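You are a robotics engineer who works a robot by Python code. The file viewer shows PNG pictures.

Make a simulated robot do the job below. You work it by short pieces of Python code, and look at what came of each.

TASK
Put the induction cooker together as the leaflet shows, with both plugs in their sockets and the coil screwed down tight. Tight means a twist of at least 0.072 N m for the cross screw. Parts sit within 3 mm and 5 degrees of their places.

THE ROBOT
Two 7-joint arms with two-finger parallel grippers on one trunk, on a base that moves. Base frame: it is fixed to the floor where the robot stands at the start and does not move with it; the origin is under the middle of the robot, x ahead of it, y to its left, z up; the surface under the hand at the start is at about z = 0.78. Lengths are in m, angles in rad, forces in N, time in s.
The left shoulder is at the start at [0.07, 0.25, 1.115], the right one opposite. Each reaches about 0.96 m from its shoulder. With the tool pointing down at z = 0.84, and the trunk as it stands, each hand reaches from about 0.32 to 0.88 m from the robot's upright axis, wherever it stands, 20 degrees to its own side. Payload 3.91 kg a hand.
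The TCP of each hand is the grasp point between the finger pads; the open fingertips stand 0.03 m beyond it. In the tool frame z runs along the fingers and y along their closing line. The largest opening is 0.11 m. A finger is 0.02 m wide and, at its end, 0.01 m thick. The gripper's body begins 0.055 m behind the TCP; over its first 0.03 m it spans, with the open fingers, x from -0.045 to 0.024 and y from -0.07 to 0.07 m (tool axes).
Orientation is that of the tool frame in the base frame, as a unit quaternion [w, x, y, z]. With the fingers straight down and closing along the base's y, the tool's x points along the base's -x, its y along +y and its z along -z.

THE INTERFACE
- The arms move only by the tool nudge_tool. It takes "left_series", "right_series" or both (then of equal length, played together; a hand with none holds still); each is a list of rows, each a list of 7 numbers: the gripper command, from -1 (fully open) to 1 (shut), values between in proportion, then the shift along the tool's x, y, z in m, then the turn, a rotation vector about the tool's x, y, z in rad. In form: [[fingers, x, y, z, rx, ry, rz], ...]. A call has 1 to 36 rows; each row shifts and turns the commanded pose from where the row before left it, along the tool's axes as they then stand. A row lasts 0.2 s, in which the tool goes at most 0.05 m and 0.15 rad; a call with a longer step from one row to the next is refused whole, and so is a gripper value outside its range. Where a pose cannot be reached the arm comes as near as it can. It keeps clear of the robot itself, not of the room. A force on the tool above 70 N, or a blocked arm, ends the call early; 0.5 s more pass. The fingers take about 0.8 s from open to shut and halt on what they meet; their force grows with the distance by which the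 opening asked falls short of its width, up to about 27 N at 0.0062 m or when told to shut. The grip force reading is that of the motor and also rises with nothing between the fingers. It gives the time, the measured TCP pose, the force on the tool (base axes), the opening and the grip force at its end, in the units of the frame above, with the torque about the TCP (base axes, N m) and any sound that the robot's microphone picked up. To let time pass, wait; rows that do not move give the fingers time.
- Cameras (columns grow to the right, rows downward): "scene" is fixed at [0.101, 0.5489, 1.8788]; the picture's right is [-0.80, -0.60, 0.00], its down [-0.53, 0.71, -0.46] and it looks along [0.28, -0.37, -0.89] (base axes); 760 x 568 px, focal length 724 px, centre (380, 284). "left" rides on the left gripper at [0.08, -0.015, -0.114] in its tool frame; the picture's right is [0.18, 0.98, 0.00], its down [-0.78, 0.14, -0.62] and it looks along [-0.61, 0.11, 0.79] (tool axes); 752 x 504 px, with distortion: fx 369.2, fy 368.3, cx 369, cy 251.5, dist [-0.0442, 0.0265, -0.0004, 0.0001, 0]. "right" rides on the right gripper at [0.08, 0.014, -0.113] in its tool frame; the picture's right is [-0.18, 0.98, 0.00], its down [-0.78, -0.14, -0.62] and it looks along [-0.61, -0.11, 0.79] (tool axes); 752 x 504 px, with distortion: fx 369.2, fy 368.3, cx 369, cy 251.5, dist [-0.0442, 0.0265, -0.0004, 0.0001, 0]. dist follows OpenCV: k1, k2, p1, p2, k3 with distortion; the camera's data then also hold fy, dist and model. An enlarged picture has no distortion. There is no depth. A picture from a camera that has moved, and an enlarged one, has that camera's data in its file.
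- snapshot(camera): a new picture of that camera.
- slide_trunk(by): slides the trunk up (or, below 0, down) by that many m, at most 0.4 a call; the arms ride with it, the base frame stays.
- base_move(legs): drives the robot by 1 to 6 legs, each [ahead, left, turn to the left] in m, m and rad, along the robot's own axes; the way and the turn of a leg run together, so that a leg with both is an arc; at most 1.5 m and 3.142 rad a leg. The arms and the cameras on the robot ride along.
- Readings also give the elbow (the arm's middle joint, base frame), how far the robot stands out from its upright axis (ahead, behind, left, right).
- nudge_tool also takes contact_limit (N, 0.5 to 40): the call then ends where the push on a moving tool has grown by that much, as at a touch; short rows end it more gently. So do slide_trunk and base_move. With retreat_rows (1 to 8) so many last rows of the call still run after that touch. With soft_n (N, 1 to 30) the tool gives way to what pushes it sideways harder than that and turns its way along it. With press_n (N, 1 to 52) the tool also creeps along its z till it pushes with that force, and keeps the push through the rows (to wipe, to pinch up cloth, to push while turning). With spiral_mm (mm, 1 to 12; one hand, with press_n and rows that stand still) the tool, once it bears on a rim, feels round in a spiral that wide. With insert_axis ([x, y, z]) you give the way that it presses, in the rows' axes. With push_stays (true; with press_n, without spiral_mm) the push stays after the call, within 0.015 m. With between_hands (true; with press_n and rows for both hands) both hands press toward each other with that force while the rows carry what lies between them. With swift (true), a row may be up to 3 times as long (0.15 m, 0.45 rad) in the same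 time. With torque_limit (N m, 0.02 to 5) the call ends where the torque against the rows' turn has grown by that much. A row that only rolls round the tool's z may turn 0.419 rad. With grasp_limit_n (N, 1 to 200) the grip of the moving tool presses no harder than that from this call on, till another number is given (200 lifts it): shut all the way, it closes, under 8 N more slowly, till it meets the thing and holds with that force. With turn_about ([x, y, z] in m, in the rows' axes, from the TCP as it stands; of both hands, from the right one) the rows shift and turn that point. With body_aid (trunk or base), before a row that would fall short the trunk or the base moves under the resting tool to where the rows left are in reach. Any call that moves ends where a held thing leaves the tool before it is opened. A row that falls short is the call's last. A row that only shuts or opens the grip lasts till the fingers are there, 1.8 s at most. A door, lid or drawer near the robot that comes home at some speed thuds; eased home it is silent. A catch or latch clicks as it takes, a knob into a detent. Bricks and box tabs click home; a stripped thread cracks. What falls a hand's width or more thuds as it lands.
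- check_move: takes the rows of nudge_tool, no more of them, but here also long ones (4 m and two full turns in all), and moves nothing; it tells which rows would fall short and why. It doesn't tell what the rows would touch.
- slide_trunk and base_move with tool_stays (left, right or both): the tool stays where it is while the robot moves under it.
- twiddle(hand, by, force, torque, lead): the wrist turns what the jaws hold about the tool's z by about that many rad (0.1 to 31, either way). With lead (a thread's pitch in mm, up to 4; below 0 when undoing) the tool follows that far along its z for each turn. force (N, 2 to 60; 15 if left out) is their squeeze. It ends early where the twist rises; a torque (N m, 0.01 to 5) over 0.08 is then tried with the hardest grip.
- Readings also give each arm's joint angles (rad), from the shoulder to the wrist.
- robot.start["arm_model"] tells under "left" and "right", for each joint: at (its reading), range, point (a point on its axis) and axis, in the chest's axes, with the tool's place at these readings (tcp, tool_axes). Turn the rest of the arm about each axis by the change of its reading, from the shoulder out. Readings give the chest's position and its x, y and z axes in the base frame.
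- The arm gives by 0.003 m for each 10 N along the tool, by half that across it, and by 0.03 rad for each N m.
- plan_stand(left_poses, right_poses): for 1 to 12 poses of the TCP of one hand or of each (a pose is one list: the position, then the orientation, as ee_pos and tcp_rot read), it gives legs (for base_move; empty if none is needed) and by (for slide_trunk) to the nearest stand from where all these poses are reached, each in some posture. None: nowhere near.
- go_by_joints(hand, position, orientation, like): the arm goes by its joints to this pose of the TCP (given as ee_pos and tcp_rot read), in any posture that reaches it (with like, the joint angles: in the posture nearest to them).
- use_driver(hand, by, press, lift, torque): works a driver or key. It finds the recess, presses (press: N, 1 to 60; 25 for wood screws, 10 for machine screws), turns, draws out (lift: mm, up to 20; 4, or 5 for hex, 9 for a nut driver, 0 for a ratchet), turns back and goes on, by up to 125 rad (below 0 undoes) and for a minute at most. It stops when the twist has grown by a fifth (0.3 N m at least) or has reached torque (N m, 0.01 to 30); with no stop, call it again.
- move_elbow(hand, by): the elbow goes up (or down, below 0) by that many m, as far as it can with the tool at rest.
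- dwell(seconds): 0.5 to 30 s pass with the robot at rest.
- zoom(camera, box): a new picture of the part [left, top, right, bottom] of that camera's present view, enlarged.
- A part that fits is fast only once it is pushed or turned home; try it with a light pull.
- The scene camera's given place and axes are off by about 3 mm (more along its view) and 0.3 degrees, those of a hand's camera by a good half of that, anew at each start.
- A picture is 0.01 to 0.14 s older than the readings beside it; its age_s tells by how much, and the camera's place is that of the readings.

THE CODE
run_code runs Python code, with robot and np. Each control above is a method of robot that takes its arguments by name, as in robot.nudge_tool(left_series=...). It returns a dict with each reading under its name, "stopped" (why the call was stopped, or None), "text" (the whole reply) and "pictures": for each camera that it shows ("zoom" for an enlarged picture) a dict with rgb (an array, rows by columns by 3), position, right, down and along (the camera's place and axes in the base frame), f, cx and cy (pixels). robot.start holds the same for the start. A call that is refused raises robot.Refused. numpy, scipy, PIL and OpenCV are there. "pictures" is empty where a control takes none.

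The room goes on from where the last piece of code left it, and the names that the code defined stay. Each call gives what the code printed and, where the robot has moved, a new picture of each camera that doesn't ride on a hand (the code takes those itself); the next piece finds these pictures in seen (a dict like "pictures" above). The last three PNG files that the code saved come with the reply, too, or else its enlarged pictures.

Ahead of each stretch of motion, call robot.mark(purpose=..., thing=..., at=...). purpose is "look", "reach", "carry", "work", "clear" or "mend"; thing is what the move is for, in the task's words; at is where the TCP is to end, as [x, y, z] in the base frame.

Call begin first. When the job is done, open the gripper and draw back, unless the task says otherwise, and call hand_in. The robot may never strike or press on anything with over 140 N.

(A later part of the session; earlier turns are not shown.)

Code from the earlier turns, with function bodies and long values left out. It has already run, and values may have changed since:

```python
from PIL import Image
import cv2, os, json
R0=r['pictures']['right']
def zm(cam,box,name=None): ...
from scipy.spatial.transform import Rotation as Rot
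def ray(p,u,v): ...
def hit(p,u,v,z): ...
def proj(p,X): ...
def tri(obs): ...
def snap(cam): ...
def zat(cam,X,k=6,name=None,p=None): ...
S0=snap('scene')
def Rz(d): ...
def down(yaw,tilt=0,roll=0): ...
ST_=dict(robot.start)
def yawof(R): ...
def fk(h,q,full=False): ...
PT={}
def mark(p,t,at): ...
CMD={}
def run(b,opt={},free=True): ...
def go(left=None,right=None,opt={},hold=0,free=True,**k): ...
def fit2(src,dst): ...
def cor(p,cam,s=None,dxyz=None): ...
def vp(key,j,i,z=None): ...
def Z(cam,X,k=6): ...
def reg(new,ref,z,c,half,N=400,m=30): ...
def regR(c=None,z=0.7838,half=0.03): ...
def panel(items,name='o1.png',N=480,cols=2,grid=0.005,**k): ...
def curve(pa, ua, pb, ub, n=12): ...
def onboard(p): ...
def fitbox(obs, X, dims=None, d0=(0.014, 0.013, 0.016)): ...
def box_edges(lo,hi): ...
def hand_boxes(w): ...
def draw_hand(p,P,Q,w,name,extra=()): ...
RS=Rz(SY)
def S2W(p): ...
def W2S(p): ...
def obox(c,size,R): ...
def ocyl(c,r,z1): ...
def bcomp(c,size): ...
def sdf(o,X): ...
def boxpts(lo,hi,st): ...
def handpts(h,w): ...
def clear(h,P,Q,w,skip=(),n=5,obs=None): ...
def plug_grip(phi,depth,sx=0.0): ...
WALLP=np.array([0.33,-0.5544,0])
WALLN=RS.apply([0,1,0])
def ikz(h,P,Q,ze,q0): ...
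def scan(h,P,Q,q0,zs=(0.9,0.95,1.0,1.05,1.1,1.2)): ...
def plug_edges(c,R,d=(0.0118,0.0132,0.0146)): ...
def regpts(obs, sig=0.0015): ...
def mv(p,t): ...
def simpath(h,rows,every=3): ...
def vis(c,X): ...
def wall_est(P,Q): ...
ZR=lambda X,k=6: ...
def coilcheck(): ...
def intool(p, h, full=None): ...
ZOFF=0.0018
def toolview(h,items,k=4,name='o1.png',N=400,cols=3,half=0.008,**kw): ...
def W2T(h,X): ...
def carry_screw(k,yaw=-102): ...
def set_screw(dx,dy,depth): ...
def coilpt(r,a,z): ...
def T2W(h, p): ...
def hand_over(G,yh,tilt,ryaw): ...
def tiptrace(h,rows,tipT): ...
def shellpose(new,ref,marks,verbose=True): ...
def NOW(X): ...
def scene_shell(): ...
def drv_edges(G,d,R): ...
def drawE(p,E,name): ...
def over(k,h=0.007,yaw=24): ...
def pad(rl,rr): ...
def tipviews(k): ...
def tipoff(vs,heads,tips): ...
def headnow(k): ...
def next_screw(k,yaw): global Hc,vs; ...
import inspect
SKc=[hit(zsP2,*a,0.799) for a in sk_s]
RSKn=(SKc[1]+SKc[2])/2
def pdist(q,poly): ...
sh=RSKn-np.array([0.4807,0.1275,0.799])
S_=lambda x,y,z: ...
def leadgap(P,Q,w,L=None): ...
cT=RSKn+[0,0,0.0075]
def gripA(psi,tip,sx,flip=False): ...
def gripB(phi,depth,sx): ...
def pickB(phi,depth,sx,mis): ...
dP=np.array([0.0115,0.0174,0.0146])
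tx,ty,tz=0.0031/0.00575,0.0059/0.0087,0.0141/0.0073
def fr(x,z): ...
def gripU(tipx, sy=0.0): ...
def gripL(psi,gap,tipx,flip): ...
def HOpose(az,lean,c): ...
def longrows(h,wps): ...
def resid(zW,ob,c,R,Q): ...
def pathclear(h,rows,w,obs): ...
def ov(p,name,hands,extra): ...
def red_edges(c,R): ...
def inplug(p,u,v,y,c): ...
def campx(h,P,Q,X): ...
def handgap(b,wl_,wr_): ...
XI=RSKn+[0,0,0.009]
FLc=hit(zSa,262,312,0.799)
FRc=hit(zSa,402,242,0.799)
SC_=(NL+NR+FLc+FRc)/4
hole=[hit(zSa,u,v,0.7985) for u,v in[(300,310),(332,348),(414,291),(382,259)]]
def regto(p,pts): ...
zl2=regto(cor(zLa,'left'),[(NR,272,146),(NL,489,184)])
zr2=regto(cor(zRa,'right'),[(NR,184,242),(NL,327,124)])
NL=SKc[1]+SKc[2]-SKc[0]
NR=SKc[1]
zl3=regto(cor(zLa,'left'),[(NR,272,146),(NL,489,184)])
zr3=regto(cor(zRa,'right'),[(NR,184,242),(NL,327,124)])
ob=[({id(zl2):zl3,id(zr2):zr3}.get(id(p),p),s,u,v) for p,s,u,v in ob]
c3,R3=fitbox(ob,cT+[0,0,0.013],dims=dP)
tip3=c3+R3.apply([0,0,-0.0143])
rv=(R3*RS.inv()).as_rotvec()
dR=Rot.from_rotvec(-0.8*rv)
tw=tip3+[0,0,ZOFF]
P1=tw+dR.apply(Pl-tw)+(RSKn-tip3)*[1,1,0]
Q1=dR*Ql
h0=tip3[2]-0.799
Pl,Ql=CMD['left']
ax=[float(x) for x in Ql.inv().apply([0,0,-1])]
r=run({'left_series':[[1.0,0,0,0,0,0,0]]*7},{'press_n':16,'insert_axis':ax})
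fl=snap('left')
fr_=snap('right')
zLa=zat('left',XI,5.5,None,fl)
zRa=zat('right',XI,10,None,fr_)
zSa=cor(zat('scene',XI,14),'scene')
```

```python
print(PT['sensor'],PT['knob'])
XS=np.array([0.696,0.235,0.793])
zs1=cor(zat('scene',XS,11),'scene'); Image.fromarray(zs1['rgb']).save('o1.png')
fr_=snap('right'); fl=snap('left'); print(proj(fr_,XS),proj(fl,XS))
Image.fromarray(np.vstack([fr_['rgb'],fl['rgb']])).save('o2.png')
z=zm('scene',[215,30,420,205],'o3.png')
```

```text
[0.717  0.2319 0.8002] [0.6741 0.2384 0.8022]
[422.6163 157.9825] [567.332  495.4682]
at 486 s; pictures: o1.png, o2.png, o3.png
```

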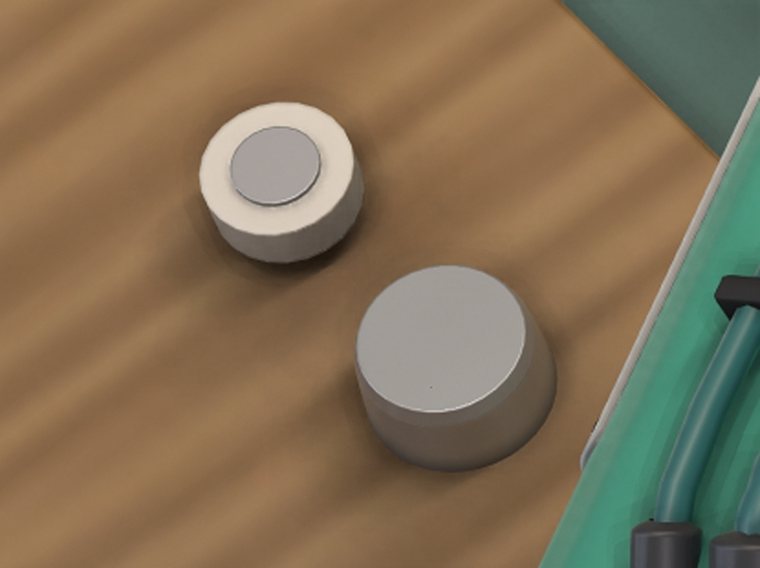

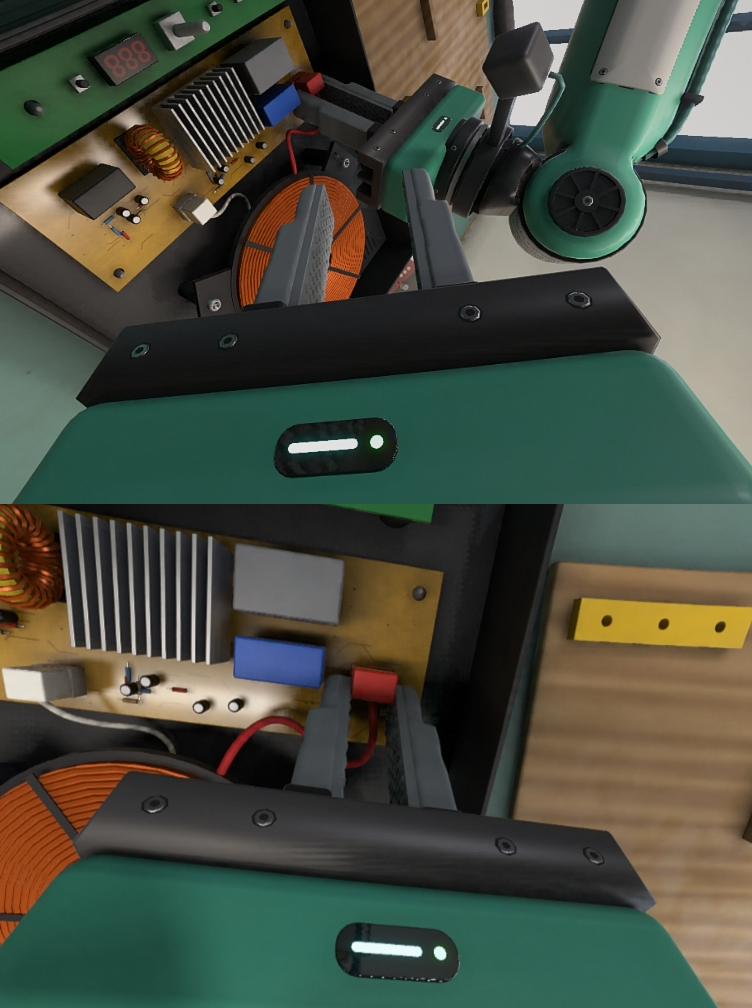

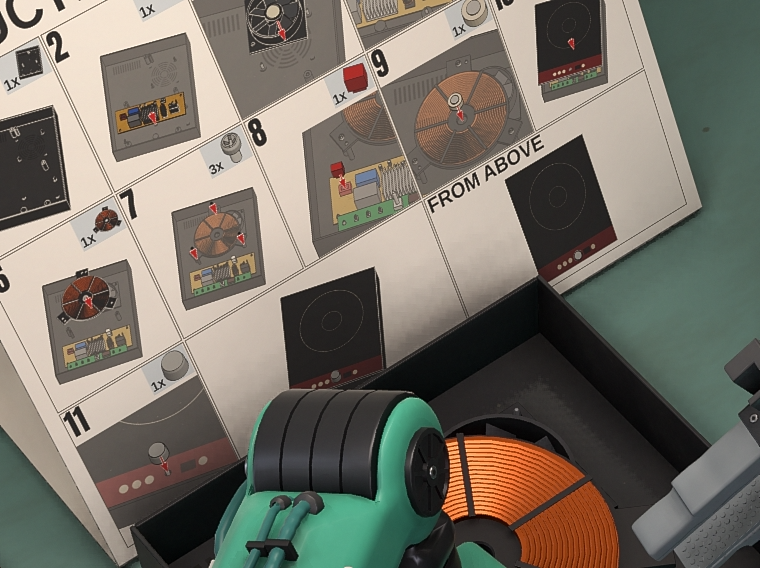

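```python
def circ(p,pts,z):
    X=np.array([hit(p,u,v,z)[:2] for u,v in pts]); A=np.c_[2*X,np.ones(len(X))]; s=np.linalg.lstsq(A,(X**2).sum(1),rcond=None)[0]; return s[:2],np.sqrt(s[2]+s[:2]@s[:2])
print('sensor white top',circ(zs1,[(199,176),(280,101),(354,160),(275,235),(222,122),(333,119),(218,216),(335,210)],0.7992))
print('disc',circ(zs1,[(230,168),(277,126),(321,163),(273,204)],0.8002))
for z in(0.790,0.791,0.792): print('sensor bottom',z,circ(zs1,[(213,222),(240,252),(285,262),(330,247),(360,210),(364,188)],z))
print('knob top',circ(zs1,[(356,345),(447,265),(526,335),(437,411),(380,290),(505,287),(378,392),(503,385)],0.8022))
for z in(0.785,0.787): print('knob bottom',z,circ(zs1,[(372,428),(405,460),(455,471),(510,455),(545,420),(557,378)],z))
zs2=cor(zat('scene',np.array([0.571,0.0145,0.8185]),14),'scene'); Image.fromarray(zs2['rgb']).save('o1.png')
zr2=cor(zat('right',np.array([0.571,0.0145,0.8185]),6),'right'); Image.fromarray(zr2['rgb']).save('o2.png')
z=zm('scene',[320,25,365,72],'o3.png')
```

```text
sensor white top (array([0.7164, 0.2307]), np.float64(0.012184738125226342))
disc (array([0.7163, 0.2306]), np.float64(0.007080576052217828))
sensor bottom 0.79 (array([0.7168, 0.2306]), np.float64(0.012085764743012229))
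sensor bottom 0.791 (array([0.7163, 0.2309]), np.float64(0.01207467258144009))
sensor bottom 0.792 (array([0.7157, 0.2312]), np.float64(0.01206358041984768))
knob top (array([0.6735, 0.2385]), np.float64(0.013033333075153202))
knob bottom 0.785 (array([0.6742, 0.2381]), np.float64(0.015014502776939385))
knob bottom 0.787 (array([0.6732, 0.2386]), np.float64(0.014987068430984702))
at 486 s; pictures: o1.png, o2.png, o3.png
```

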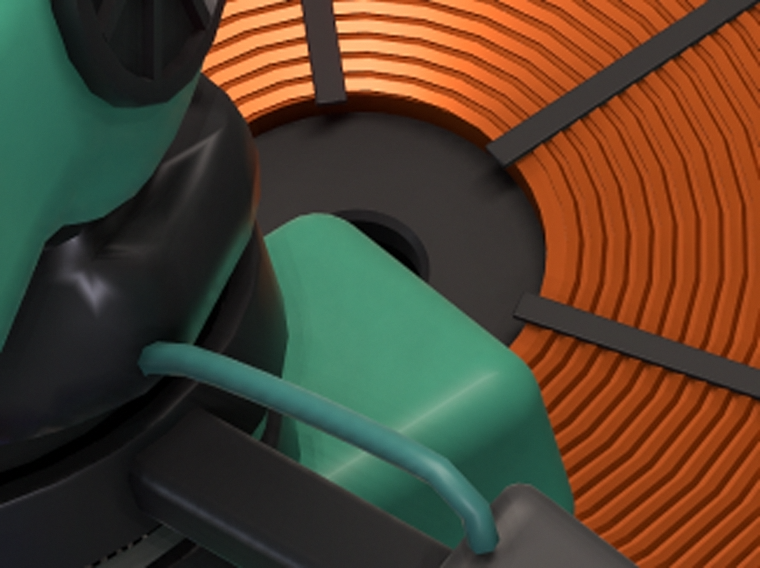

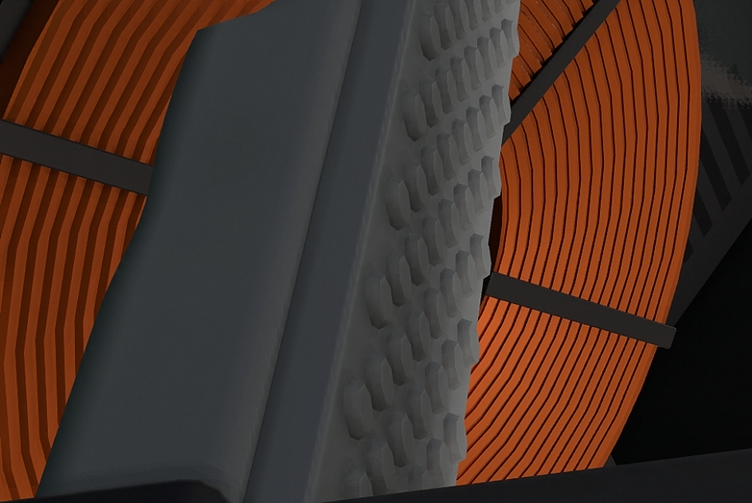

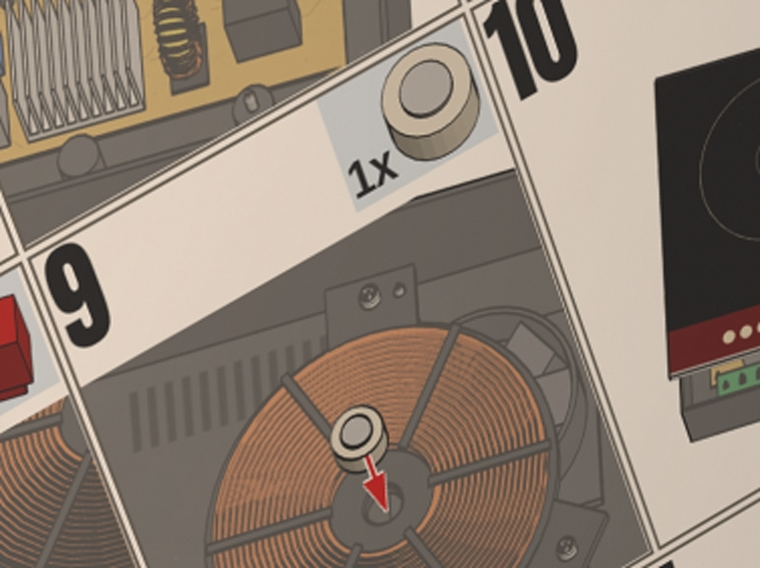

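```python
z1=zm('scene',[430,0,700,200],'o1.png')
z2=cor(zm('scene',[535,120,615,180],'o2.png'),'scene')
z3=cor(zm('scene',[435,25,515,85],'o3.png'),'scene')
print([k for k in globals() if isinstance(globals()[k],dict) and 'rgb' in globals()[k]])
```

```text
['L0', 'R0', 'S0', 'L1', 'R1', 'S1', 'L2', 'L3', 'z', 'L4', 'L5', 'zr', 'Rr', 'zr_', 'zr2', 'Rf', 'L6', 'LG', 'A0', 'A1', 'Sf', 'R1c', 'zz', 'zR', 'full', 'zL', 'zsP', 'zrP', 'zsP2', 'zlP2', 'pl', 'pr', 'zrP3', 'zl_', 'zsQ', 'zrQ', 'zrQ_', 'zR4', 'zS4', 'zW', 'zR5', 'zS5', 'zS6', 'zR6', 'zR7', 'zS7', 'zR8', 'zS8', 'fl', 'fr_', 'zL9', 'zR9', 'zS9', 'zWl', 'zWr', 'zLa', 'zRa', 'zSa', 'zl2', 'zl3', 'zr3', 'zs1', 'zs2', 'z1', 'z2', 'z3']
at 486 s; pictures: o1.png, o2.png, o3.png
```

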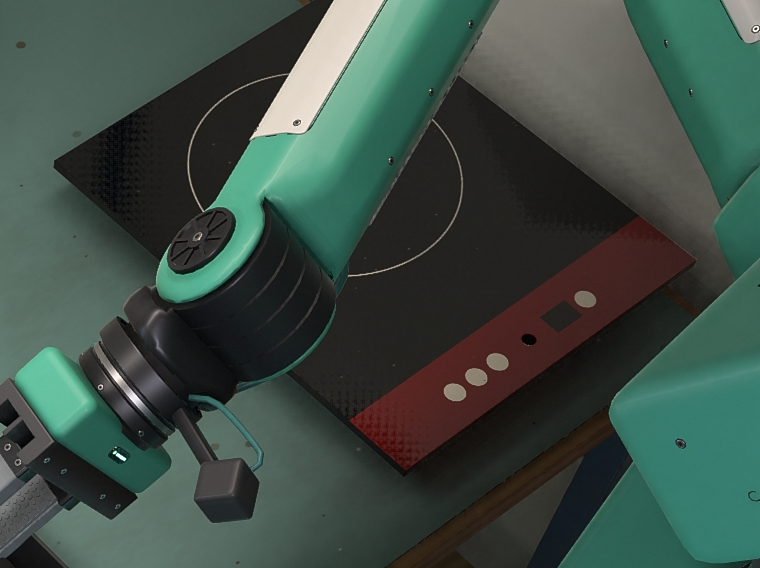

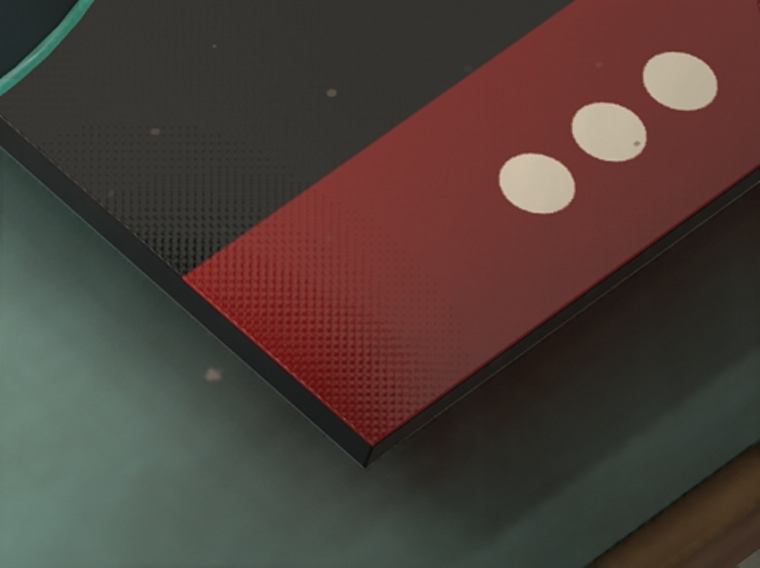

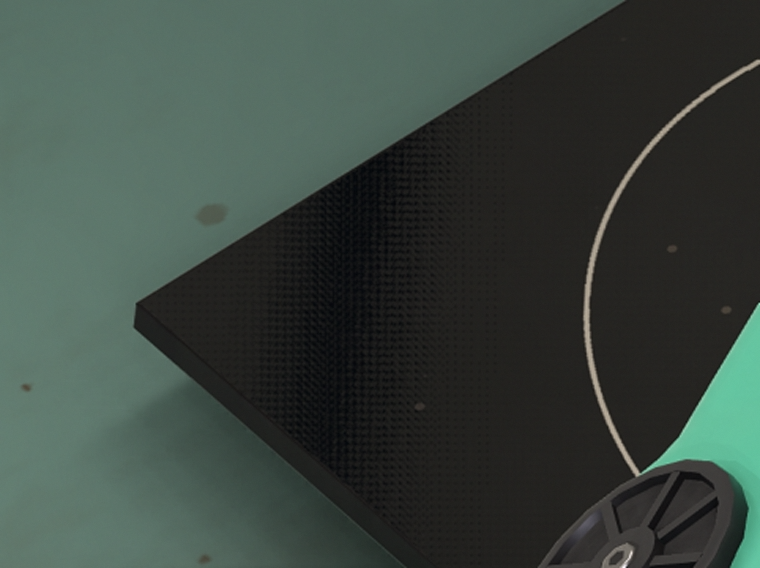

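```python
for z in(0.81,0.82,0.828,0.84):
    a=hit(z2,373,446,z); b=hit(z3,137,303,z); c=hit(cor(z1,'scene'),696,260,z); print(z,a,b,c,np.linalg.norm(a-b),np.linalg.norm(a-c),np.degrees(np.arctan2(*(b-a)[1::-1])),np.degrees(np.arctan2(*(a-c)[1::-1]))-90)
Xa=hit(z2,373,446,0.828); Xb=hit(z3,137,303,0.828)
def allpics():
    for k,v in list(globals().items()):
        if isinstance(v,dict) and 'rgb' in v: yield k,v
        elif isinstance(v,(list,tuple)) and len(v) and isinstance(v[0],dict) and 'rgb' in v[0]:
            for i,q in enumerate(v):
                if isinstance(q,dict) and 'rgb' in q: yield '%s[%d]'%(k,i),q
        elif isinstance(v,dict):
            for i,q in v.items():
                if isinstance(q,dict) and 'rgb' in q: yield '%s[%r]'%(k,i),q
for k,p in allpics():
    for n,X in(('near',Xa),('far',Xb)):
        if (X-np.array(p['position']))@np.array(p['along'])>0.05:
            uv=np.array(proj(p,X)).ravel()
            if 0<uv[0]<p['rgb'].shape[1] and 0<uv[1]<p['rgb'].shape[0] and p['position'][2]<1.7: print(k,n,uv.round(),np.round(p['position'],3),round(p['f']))
z=zm('scene',[275,105,330,155],'o1.png'); z=zm('scene',[345,70,400,120],'o2.png'); z=zm('scene',[355,22,395,62],'o3.png')
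```

```text
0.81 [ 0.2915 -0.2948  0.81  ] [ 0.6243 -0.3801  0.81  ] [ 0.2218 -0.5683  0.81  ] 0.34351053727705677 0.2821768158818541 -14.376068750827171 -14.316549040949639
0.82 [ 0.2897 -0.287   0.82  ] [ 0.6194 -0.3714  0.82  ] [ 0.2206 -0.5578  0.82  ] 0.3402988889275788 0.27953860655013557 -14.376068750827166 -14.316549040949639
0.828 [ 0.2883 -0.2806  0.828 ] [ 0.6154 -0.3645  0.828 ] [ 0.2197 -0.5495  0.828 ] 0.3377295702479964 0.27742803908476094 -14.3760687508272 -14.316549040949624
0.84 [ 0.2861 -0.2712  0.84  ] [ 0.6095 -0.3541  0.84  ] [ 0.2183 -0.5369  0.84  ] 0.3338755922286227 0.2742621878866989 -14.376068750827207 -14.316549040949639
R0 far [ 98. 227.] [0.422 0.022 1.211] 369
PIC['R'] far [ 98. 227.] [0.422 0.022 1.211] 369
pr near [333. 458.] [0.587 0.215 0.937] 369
at 486 s; pictures: o1.png, o2.png, o3.png
```

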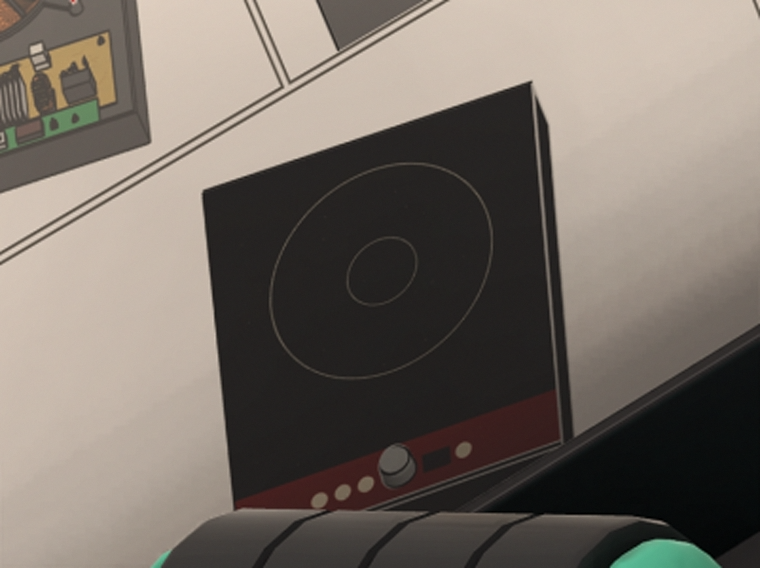

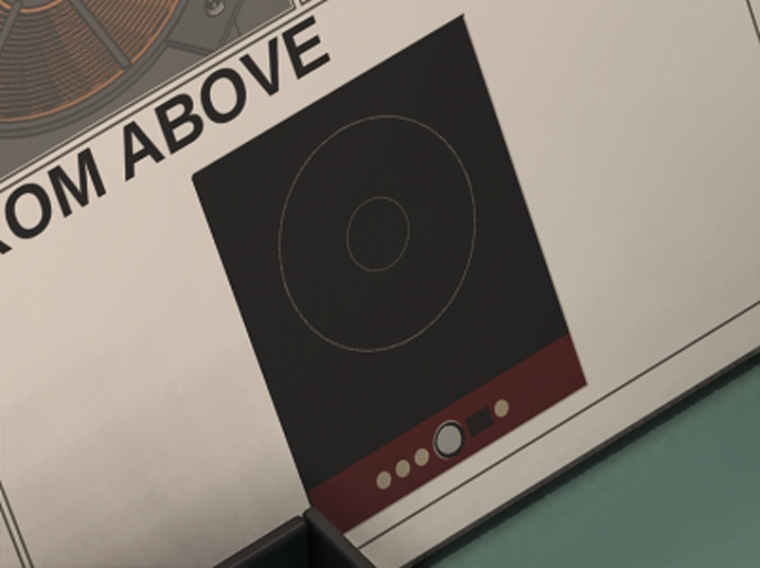

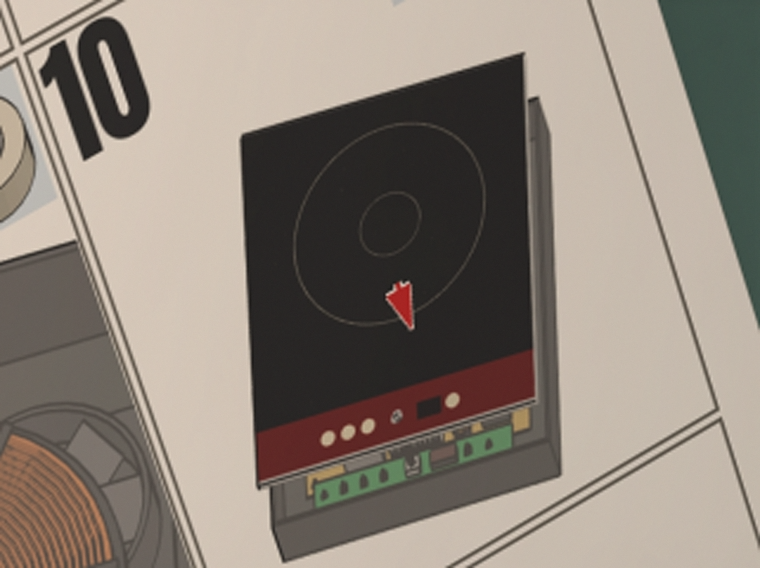

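```python
im=R0['rgb'][40:300,0:260]; Image.fromarray((255*(cv2.resize(im,None,fx=3.5,fy=3.5,interpolation=cv2.INTER_CUBIC)/255.)**0.7).astype('uint8')).save('o1.png')
for p,a,b in[(z2,(373,446),(366,467)),(z3,(137,303),(134,327))]:
    X=hit(p,*a,0.8205); o,d=ray(p,*b); t=((X-o)[:2]@d[:2])/(d[:2]@d[:2]); print(X,o+t*d)
Image.fromarray(S0['rgb']).save('o2.png')
```

```text
[ 0.2896 -0.2866  0.8205] [ 0.2894 -0.2866  0.814 ]
[ 0.6191 -0.371   0.8205] [ 0.6192 -0.371   0.8137]
at 486 s; pictures: o1.png, o2.png
```

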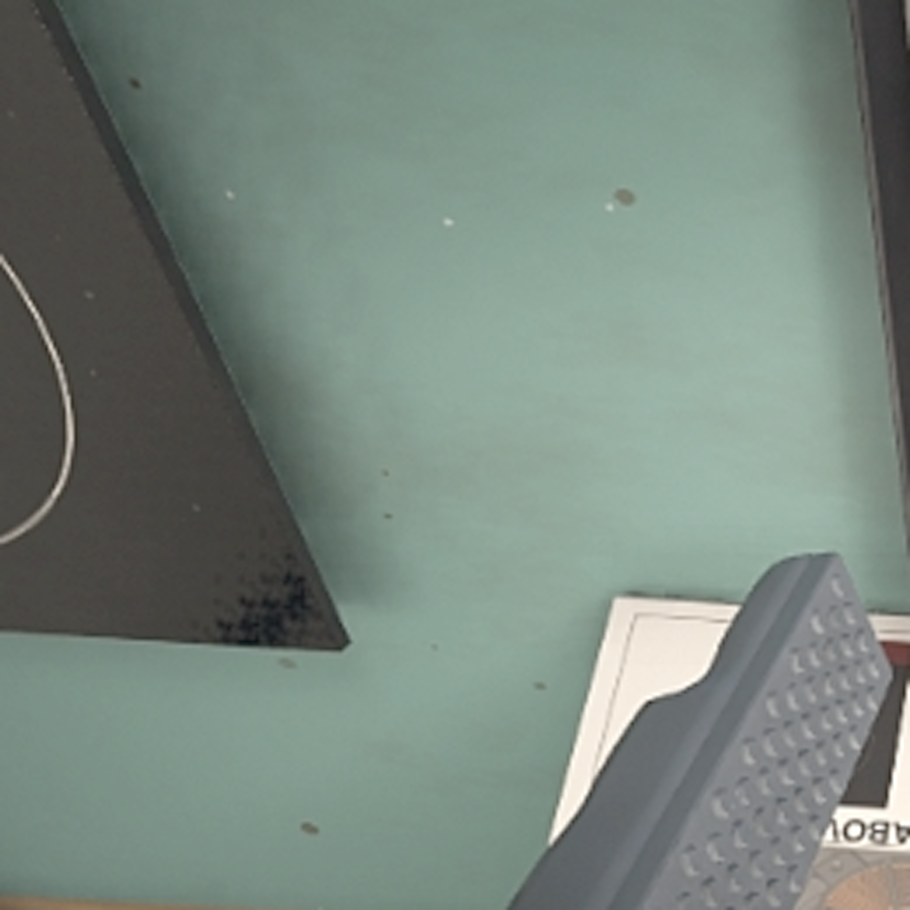

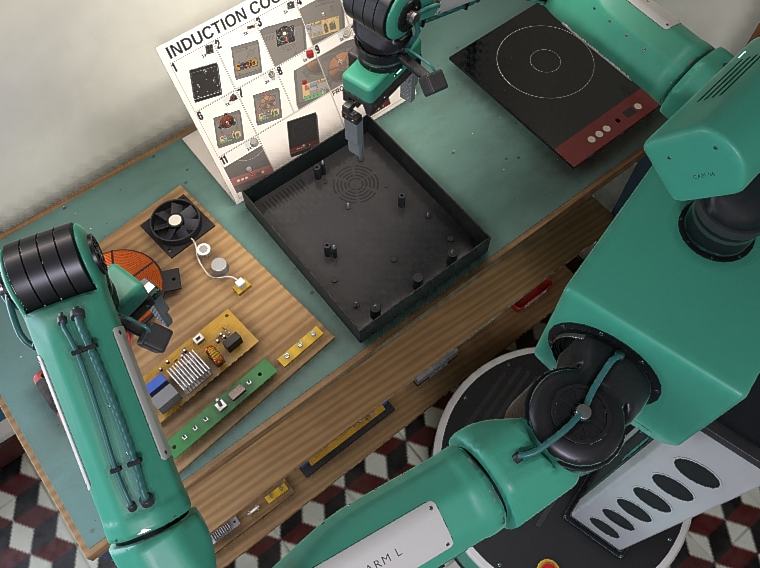

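```python
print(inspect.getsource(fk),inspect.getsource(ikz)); print(WALLP,WALLN)
z1c=cor(z1,'scene')
for n,uv in[('trim',(668,288)),('trim',(700,315)),('trim far',(305,2)),('front',(612,405)),('front',(385,565))]:
    X=hit(z1c,*uv,0.78); print(n,X,(X-WALLP)@WALLN if len(WALLP)==3 else None, RS.inv().apply(X)[:2])
zc=tri([(z3,137,303),(cor(R0,'right'),342/3.5,40+651/3.5)]); print(zc)
zb=zm('scene',[400,300,760,568],'o1.png')
print(ST_['chest position'],ST_['stands out'])
```

```text
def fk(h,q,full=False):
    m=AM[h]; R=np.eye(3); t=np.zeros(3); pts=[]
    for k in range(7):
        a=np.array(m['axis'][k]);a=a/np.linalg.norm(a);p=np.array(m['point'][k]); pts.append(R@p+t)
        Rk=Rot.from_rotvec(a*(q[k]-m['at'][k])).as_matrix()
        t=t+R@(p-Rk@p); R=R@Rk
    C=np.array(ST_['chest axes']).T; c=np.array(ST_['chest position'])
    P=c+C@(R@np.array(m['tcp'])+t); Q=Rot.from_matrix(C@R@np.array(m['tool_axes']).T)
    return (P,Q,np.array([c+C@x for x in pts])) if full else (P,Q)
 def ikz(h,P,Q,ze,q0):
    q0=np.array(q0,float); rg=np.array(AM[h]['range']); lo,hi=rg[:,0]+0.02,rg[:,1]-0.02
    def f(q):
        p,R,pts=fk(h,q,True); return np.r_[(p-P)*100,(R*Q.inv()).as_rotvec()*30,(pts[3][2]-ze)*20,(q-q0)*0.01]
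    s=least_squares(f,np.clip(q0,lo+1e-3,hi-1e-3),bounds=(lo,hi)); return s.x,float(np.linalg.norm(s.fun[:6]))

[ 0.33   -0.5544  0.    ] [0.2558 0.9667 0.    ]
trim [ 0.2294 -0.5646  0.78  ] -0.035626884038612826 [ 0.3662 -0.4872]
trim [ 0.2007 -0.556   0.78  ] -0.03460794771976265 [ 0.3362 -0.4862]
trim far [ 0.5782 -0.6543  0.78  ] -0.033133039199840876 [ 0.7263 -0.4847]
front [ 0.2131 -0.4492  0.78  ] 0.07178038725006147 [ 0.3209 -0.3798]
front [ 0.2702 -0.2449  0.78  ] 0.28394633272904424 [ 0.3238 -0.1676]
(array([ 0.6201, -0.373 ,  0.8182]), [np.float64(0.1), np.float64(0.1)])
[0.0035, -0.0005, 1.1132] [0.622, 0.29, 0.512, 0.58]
at 486 s; pictures: o1.png
```

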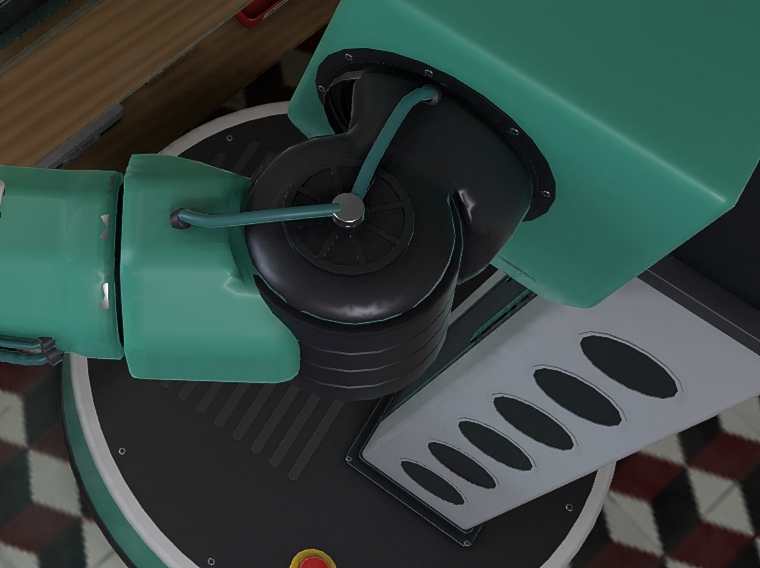

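```python
ZP=0.8195; PYAW=-14.35; RPl=Rz(PYAW)
a=hit(z2,373,446,ZP); b_=hit(z3,137,303,ZP); c_=hit(z1c,696,260,ZP); PC=(b_+c_)/2; print(PC,np.linalg.norm(a-b_),np.linalg.norm(a-c_))
SHC=np.array([0.5272,0.0236,0.8295+0.0065])+sh+[-0.0003,0.0002,0]; print(SHC)
def plate_hands(C,R,th=8,oy=0.03,dz=0.0,yawN=0,yawF=0,depth=0.0105):
    # C: middle of the plate's top face; fingers' side faces on the near and far edges
    out={}
    for h,s,yw in(('right',-1,yawN),('left',1,yawF)):
        q=Rot.from_euler('y',s*th,degrees=True)*down(yw)     # tips lean in under the plate
        inw=q.apply([1,0,0]); inw=inw*np.sign(-s*inw[0])
        a=q.apply([0,0,1]); cpt=np.array([s*0.170,oy,-0.0065])
        p=cpt-inw*0.010+a*((depth-0.0065)/-a[2]-0.03)
        out[h]=(C+R.apply(p)+[0,0,dz+ZOFF],R*q)
    return out
def pl7(PQ): q=PQ[1].as_quat(); return [float(x) for x in PQ[0]]+[float(q[3]),float(q[0]),float(q[1]),float(q[2])]
H0=plate_hands(PC,RPl); H1=plate_hands(SHC,RS); H0u=plate_hands(PC,RPl,dz=0.06); H1u=plate_hands(SHC,RS,dz=0.04)
for h in H0: print(h,H0[h][0],H0[h][1].apply([0,0,1]),H1[h][0])
r=robot.plan_stand(left_poses=[pl7(H[ 'left']) for H in(H0,H0u,H1,H1u)],right_poses=[pl7(H['right']) for H in(H0,H0u,H1,H1u)]); print(r['text'])
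r=robot.plan_stand(left_poses=[pl7(H[ 'left']) for H in(H0,H0u)],right_poses=[pl7(H['right']) for H in(H0,H0u)]); print(r['text'])
```

```text
[ 0.4201 -0.4651  0.8195] 0.34045947134505256 0.2796705170167216
[0.5259 0.0255 0.836 ]
right [ 0.2498 -0.3906  0.8391] [ 0.1348 -0.0345 -0.9903] [0.3562 0.1014 0.8556]
left [ 0.6054 -0.4815  0.8391] [-0.1348  0.0345 -0.9903] [0.711  0.0076 0.8556]
legs: None
by: None
legs: [[-0.075, -0.15, 0.0], [0.0, 0.0, -1.047]]
by: 0.0
at 486 s; pictures: scene
```

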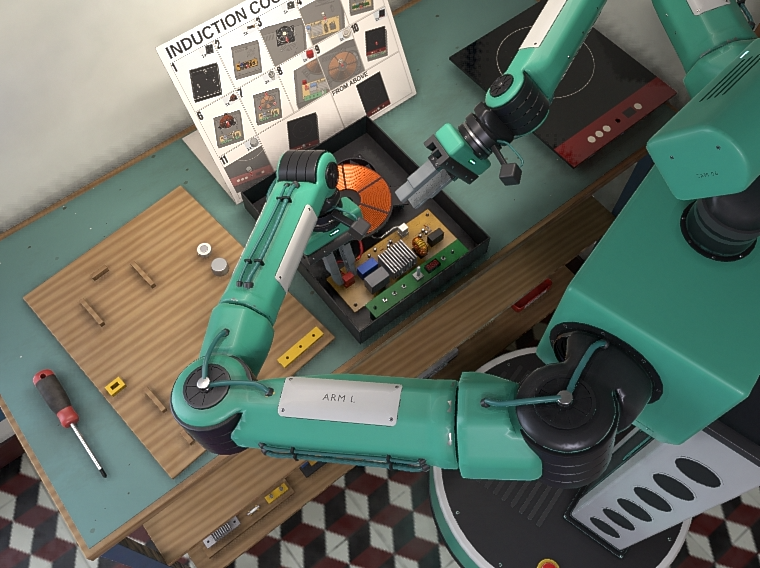

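```python
import time
def toBase(PQ,B,dz=0):
    R=Rz(B[2]); return (R.inv().apply(PQ[0]-[B[0],B[1],dz])+[0.0026,0.001,0],R.inv()*PQ[1])
def okat(B,HL,hands=('left','right')):
    r=robot.plan_stand(**{h+'_poses':[pl7(toBase(H[h],B)) for H in HL] for h in hands}); return r
H0=plate_hands(PC,RPl,oy=0.05); H1=plate_hands(SHC,RS,oy=0.05)
t0=time.time()
for B in[(0,0,-30),(0,0,-45),(0,0,-60),(-0.04,-0.1,-30),(-0.04,-0.1,-45),(-0.04,-0.18,-30)]:
    out=[]
    for HL in([H0],[H1]):
        for hs in(('left',),('right',)):
            r=okat(B,HL,hs); out.append((r['legs'],r['by']))
    print(B,out,round(time.time()-t0,1))
```

```text
(0, 0, -30) [([[0.0, 0.0, -1.047]], 0.0), ([], 0.0), ([], 0.0), ([[0.0, 0.075, 0.0]], 0.0)] 1.1
(0, 0, -45) [([[0.0, 0.0, -0.524]], 0.0), ([], 0.0), ([], 0.0), ([[-0.15, 0.075, 0.0]], 0.0)] 2.4
(0, 0, -60) [([[0.0, 0.0, -0.262]], 0.0), ([], 0.0), ([], 0.0), ([[-0.15, 0.15, 0.0]], 0.1)] 3.7
(-0.04, -0.1, -30) [([[0.0, 0.0, -0.524]], 0.0), ([], 0.0), ([], 0.0), ([[-0.075, 0.15, 0.0]], 0.0)] 5.0
(-0.04, -0.1, -45) [([[0.0, 0.0, -0.262]], 0.0), ([], 0.0), ([], 0.0), ([[-0.15, 0.225, 0.0]], 0.0)] 6.1
(-0.04, -0.18, -30) [([[0.0, 0.0, -0.262]], 0.0), ([], 0.0), ([], 0.0), ([[-0.075, 0.225, 0.0]], 0.0)] 7.4
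at 486 s; pictures: scene
```

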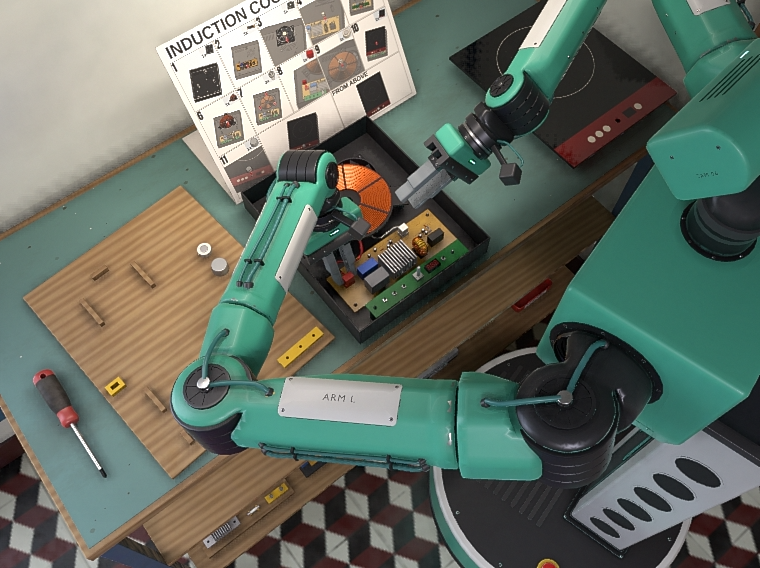

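```python
for B in[(0,0,-45),(0,0,-60),(-0.03,-0.12,-35),(-0.04,-0.18,-30)]:
    P,Q=toBase(H0['left'],B); print(B,P,yawof(Q)); scan('left',P,Q,[1.4,0.3,-1.4,1.0,1.4,-1.6,0.5],zs=(1.0,1.08,1.15))
    print(robot.check_move(left_series=longrows('left',[(CMD['left'][0]+[0,0,0.1],CMD['left'][1],-1),(P+[0,0,0.1],Q,-1),(P,Q,-1)]))['text'])
```

```text
(0, 0, -45) [0.7609 0.1058 0.8391] 30.649999999999995
   [ 1.25  0.13 -0.99  0.75  1.09 -1.75  1.05] 0.0 elbow [0.452 0.281 1.   ] wall 0.839
   [ 1.49  0.18 -1.68  0.75  1.74 -1.49  1.09] 0.0 elbow [0.465 0.3   1.08 ] wall 0.861
   [ 1.69  0.09 -2.31  0.75  2.35 -1.28  0.98] 0.0 elbow [0.468 0.268 1.15 ] wall 0.831
every row is in reach
(0, 0, -60) [0.708  0.2985 0.8391] 45.65
   [ 1.2   0.61 -1.1   1.16  1.33 -1.71  1.27] 0.0 elbow [0.387 0.463 1.   ] wall 0.998
   [ 1.47  0.66 -1.63  1.16  1.68 -1.47  1.28] 0.0 elbow [0.396 0.477 1.08 ] wall 1.014
   [ 1.7   0.6  -2.09  1.16  2.01 -1.26  1.22] 0.0 elbow [0.407 0.46  1.15 ] wall 1.000
every row is in reach
(-0.03, -0.12, -35) [0.7234 0.088  0.8391] 20.65
   [ 1.26  0.21 -1.15  0.97  1.24 -1.74  1.05] 0.0 elbow [0.448 0.312 1.   ] wall 0.868
   [ 1.49  0.24 -1.67  0.97  1.7  -1.49  1.07] 0.0 elbow [0.461 0.325 1.08 ] wall 0.884
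   [ 1.69  0.18 -2.13  0.97  2.12 -1.28  1.  ] 0.0 elbow [0.465 0.302 1.15 ] wall 0.862
every row is in reach
(-0.04, -0.18, -30) [0.7069 0.0818 0.8391] 15.649999999999997
   [ 1.26  0.23 -1.19  1.04  1.27 -1.74  1.02] 0.0 elbow [0.446 0.322 1.   ] wall 0.877
   [ 1.49  0.27 -1.67  1.05  1.68 -1.5   1.04] 0.0 elbow [0.459 0.333 1.08 ] wall 0.891
   [ 1.69  0.2  -2.09  1.05  2.06 -1.29  0.98] 0.0 elbow [0.463 0.312 1.15 ] wall 0.871
every row is in reach
at 486 s; pictures: scene
```

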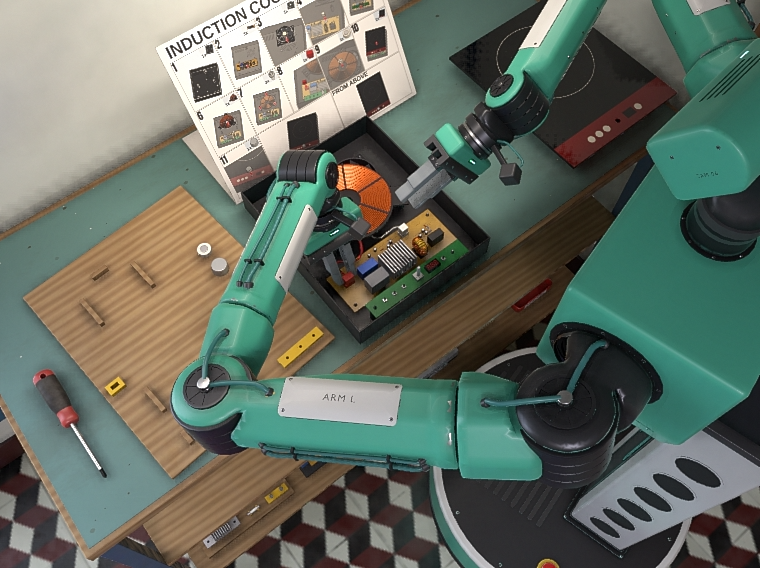

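```python
def wallB(el,B): 
    w=Rz(B[2]).apply(el-[0.0026,0.001,0])+[B[0],B[1],0]; return (w-WALLP)@WALLN
def scanB(h,PQ,B,dz,zs,seeds):
    P,Q=toBase(PQ,B,dz); print(' base',B,'trunk',dz,'tcp',P.round(3),round(yawof(Q)))
    for ze in zs:
        best=None
        for q0 in seeds:
            q,e=ikz(h,P,Q,ze,q0); el=fk(h,q,True)[2][3]; sc=e*10+abs(el[2]-ze)
            if best is None or sc<best[0]-1e-3: best=(sc,q,e,el)
        _,q,e,el=best; print('   ',np.round(q,2),round(e,2),'elbow',np.round(el+[0,0,dz],3),'wall %.3f'%wallB(el,B))
seeds=[[1.6,0.5,-1.4,2.0,-1.5,1.6,-1.0],[0.5,0.2,-0.8,2.0,-1.0,1.9,-1.0],[2.4,0.2,-2.3,2.0,-2.0,0.8,-1.0]]
for B in[(0,0,-45),(0.01,0.04,-52)]:
    for dz in(0,0.1):
        scanB('right',H0['right'],B,dz,(0.76,0.8,0.85,0.9,1.0,1.2,1.3,1.35,1.4),seeds)
        scanB('left',H0['left'],B,dz,(1.0,1.1),[[1.4,0.3,-1.4,1.0,1.4,-1.6,0.5]])
```

```text
base (0, 0, -45) trunk 0 tcp [ 0.445 -0.081  0.839] 31
    [ 0.73  0.44 -0.92  2.17 -2.26  1.99 -2.41] 0.55 elbow [ 0.324 -0.407  0.845] wall -0.063
    [ 0.74  0.44 -0.93  2.17 -2.25  1.99 -2.4 ] 0.31 elbow [ 0.327 -0.408  0.849] wall -0.065
    [ 0.76  0.44 -0.95  2.17 -2.24  1.99 -2.39] 0.02 elbow [ 0.331 -0.409  0.854] wall -0.068
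    [ 0.9   0.52 -1.11  2.17 -2.13  1.85 -2.29] 0.0 elbow [ 0.354 -0.436  0.9  ] wall -0.103
    [ 1.23  0.6  -1.46  2.17 -1.97  1.58 -2.15] 0.0 elbow [ 0.391 -0.463  1.   ] wall -0.145
    [ 1.84  0.48 -2.13  2.17 -1.75  1.03 -1.98] 0.0 elbow [ 0.421 -0.423  1.2  ] wall -0.125
    [ 2.11  0.27 -2.43  2.17 -1.63  0.68 -1.92] 0.0 elbow [ 0.411 -0.345  1.3  ] wall -0.053
    [ 2.21  0.14 -2.55  2.17 -1.56  0.51 -1.92] 0.06 elbow [ 0.399 -0.299  1.336] wall -0.007
    [ 2.21  0.14 -2.55  2.17 -1.55  0.51 -1.92] 0.28 elbow [ 0.397 -0.297  1.339] wall -0.004
 base (0, 0, -45) trunk 0 tcp [0.761 0.106 0.839] 31
    [ 1.25  0.13 -0.99  0.75  1.09 -1.75  1.05] 0.0 elbow [0.452 0.281 1.   ] wall 0.468
    [ 1.55  0.17 -1.85  0.75  1.89 -1.43  1.08] 0.0 elbow [0.467 0.296 1.1  ] wall 0.474
 base (0, 0, -45) trunk 0.1 tcp [ 0.445 -0.081  0.739] 31
    [ 0.38  0.31 -0.75  2.07 -2.65  1.96 -2.74] 0.0 elbow [ 0.225 -0.36   0.86 ] wall 0.028
    [ 0.53  0.44 -0.94  2.07 -2.49  1.85 -2.56] 0.0 elbow [ 0.266 -0.406  0.9  ] wall -0.033
    [ 0.71  0.53 -1.15  2.07 -2.35  1.71 -2.41] 0.0 elbow [ 0.307 -0.438  0.95 ] wall -0.081
    [ 0.89  0.58 -1.35  2.07 -2.25  1.58 -2.29] 0.0 elbow [ 0.341 -0.455  1.   ] wall -0.113
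    [ 1.25  0.59 -1.75  2.07 -2.11  1.32 -2.11] 0.0 elbow [ 0.394 -0.457  1.1  ] wall -0.141
    [ 1.83  0.26 -2.44  2.07 -1.93  0.71 -1.77] 0.0 elbow [ 0.449 -0.344  1.3  ] wall -0.071
    [ 1.92  0.16 -2.55  2.07 -1.91  0.59 -1.7 ] 0.3 elbow [ 0.448 -0.305  1.333] wall -0.037
    [ 1.93  0.16 -2.55  2.07 -1.91  0.58 -1.7 ] 0.52 elbow [ 0.447 -0.304  1.336] wall -0.035
    [ 1.93  0.15 -2.55  2.07 -1.9   0.58 -1.7 ] 0.74 elbow [ 0.446 -0.302  1.338] wall -0.034
 base (0, 0, -45) trunk 0.1 tcp [0.761 0.106 0.739] 31
    [ 1.27  0.1  -1.42  0.58  1.43 -1.46  0.99] 0.0 elbow [0.453 0.269 1.1  ] wall 0.457
    [ 1.55 -0.02 -2.55  0.59  2.57 -1.16  0.86] 0.08 elbow [0.469 0.23  1.19 ] wall 0.415
 base (0.01, 0.04, -52) trunk 0 tcp [ 0.477 -0.059  0.839] 38
    [ 0.74  0.36 -0.89  2.05 -2.29  1.99 -2.6 ] 0.51 elbow [ 0.335 -0.377  0.841] wall -0.010
    [ 0.75  0.36 -0.9   2.05 -2.28  1.99 -2.59] 0.28 elbow [ 0.339 -0.378  0.845] wall -0.012
    [ 0.77  0.37 -0.92  2.05 -2.26  1.98 -2.57] 0.0 elbow [ 0.343 -0.38   0.85 ] wall -0.017
    [ 0.93  0.46 -1.1   2.05 -2.13  1.84 -2.46] 0.0 elbow [ 0.368 -0.412  0.9  ] wall -0.057
    [ 1.24  0.54 -1.45  2.05 -1.95  1.56 -2.32] 0.0 elbow [ 0.404 -0.441  1.   ] wall -0.102
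    [ 1.83  0.43 -2.11  2.05 -1.67  1.   -2.18] 0.0 elbow [ 0.43  -0.402  1.2  ] wall -0.087
    [ 2.1   0.21 -2.43  2.05 -1.48  0.64 -2.18] 0.0 elbow [ 0.416 -0.323  1.3  ] wall -0.015
    [ 2.19  0.09 -2.55  2.05 -1.36  0.49 -2.22] 0.07 elbow [ 0.403 -0.278  1.333] wall 0.028
    [ 2.2   0.09 -2.55  2.05 -1.36  0.48 -2.22] 0.27 elbow [ 0.402 -0.277  1.335] wall 0.030
 base (0.01, 0.04, -52) trunk 0 tcp [0.768 0.165 0.839] 38
    [ 1.25  0.22 -0.99  0.78  1.12 -1.74  1.1 ] 0.0 elbow [0.446 0.32  1.   ] wall 0.478
    [ 1.55  0.27 -1.84  0.78  1.88 -1.42  1.13] 0.0 elbow [0.46  0.335 1.1  ] wall 0.483
 base (0.01, 0.04, -52) trunk 0.1 tcp [ 0.477 -0.059  0.739] 38
    [ 0.42  0.22 -0.72  1.95 -2.67  1.95 -2.92] 0.0 elbow [ 0.243 -0.328  0.86 ] wall 0.086
    [ 0.57  0.36 -0.92  1.95 -2.48  1.83 -2.72] 0.0 elbow [ 0.285 -0.378  0.9  ] wall 0.020
    [ 0.75  0.46 -1.13  1.95 -2.33  1.7  -2.57] 0.0 elbow [ 0.325 -0.413  0.95 ] wall -0.032
    [ 0.92  0.51 -1.34  1.95 -2.22  1.56 -2.46] 0.0 elbow [ 0.357 -0.431  1.   ] wall -0.066
    [ 1.26  0.52 -1.73  1.95 -2.05  1.3  -2.29] 0.0 elbow [ 0.407 -0.435  1.1  ] wall -0.099
    [ 1.83  0.22 -2.43  1.95 -1.8   0.67 -2.02] 0.0 elbow [ 0.453 -0.326  1.3  ] wall -0.040
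    [ 1.92  0.11 -2.55  1.96 -1.74  0.53 -1.97] 0.27 elbow [ 0.449 -0.284  1.336] wall -0.004
    [ 1.93  0.1  -2.55  1.96 -1.73  0.53 -1.97] 0.48 elbow [ 0.449 -0.283  1.338] wall -0.003
    [ 1.93  0.1  -2.55  1.96 -1.73  0.53 -1.97] 0.68 elbow [ 0.448 -0.282  1.34 ] wall -0.002
 base (0.01, 0.04, -52) trunk 0.1 tcp [0.768 0.165 0.739] 38
    [ 1.27  0.2  -1.41  0.61  1.44 -1.46  1.05] 0.0 elbow [0.448 0.308 1.1  ] wall 0.468
    [ 1.56  0.08 -2.55  0.62  2.57 -1.15  0.9 ] 0.05 elbow [0.469 0.267 1.194] wall 0.423
at 486 s; pictures: none, as the robot has not moved
```

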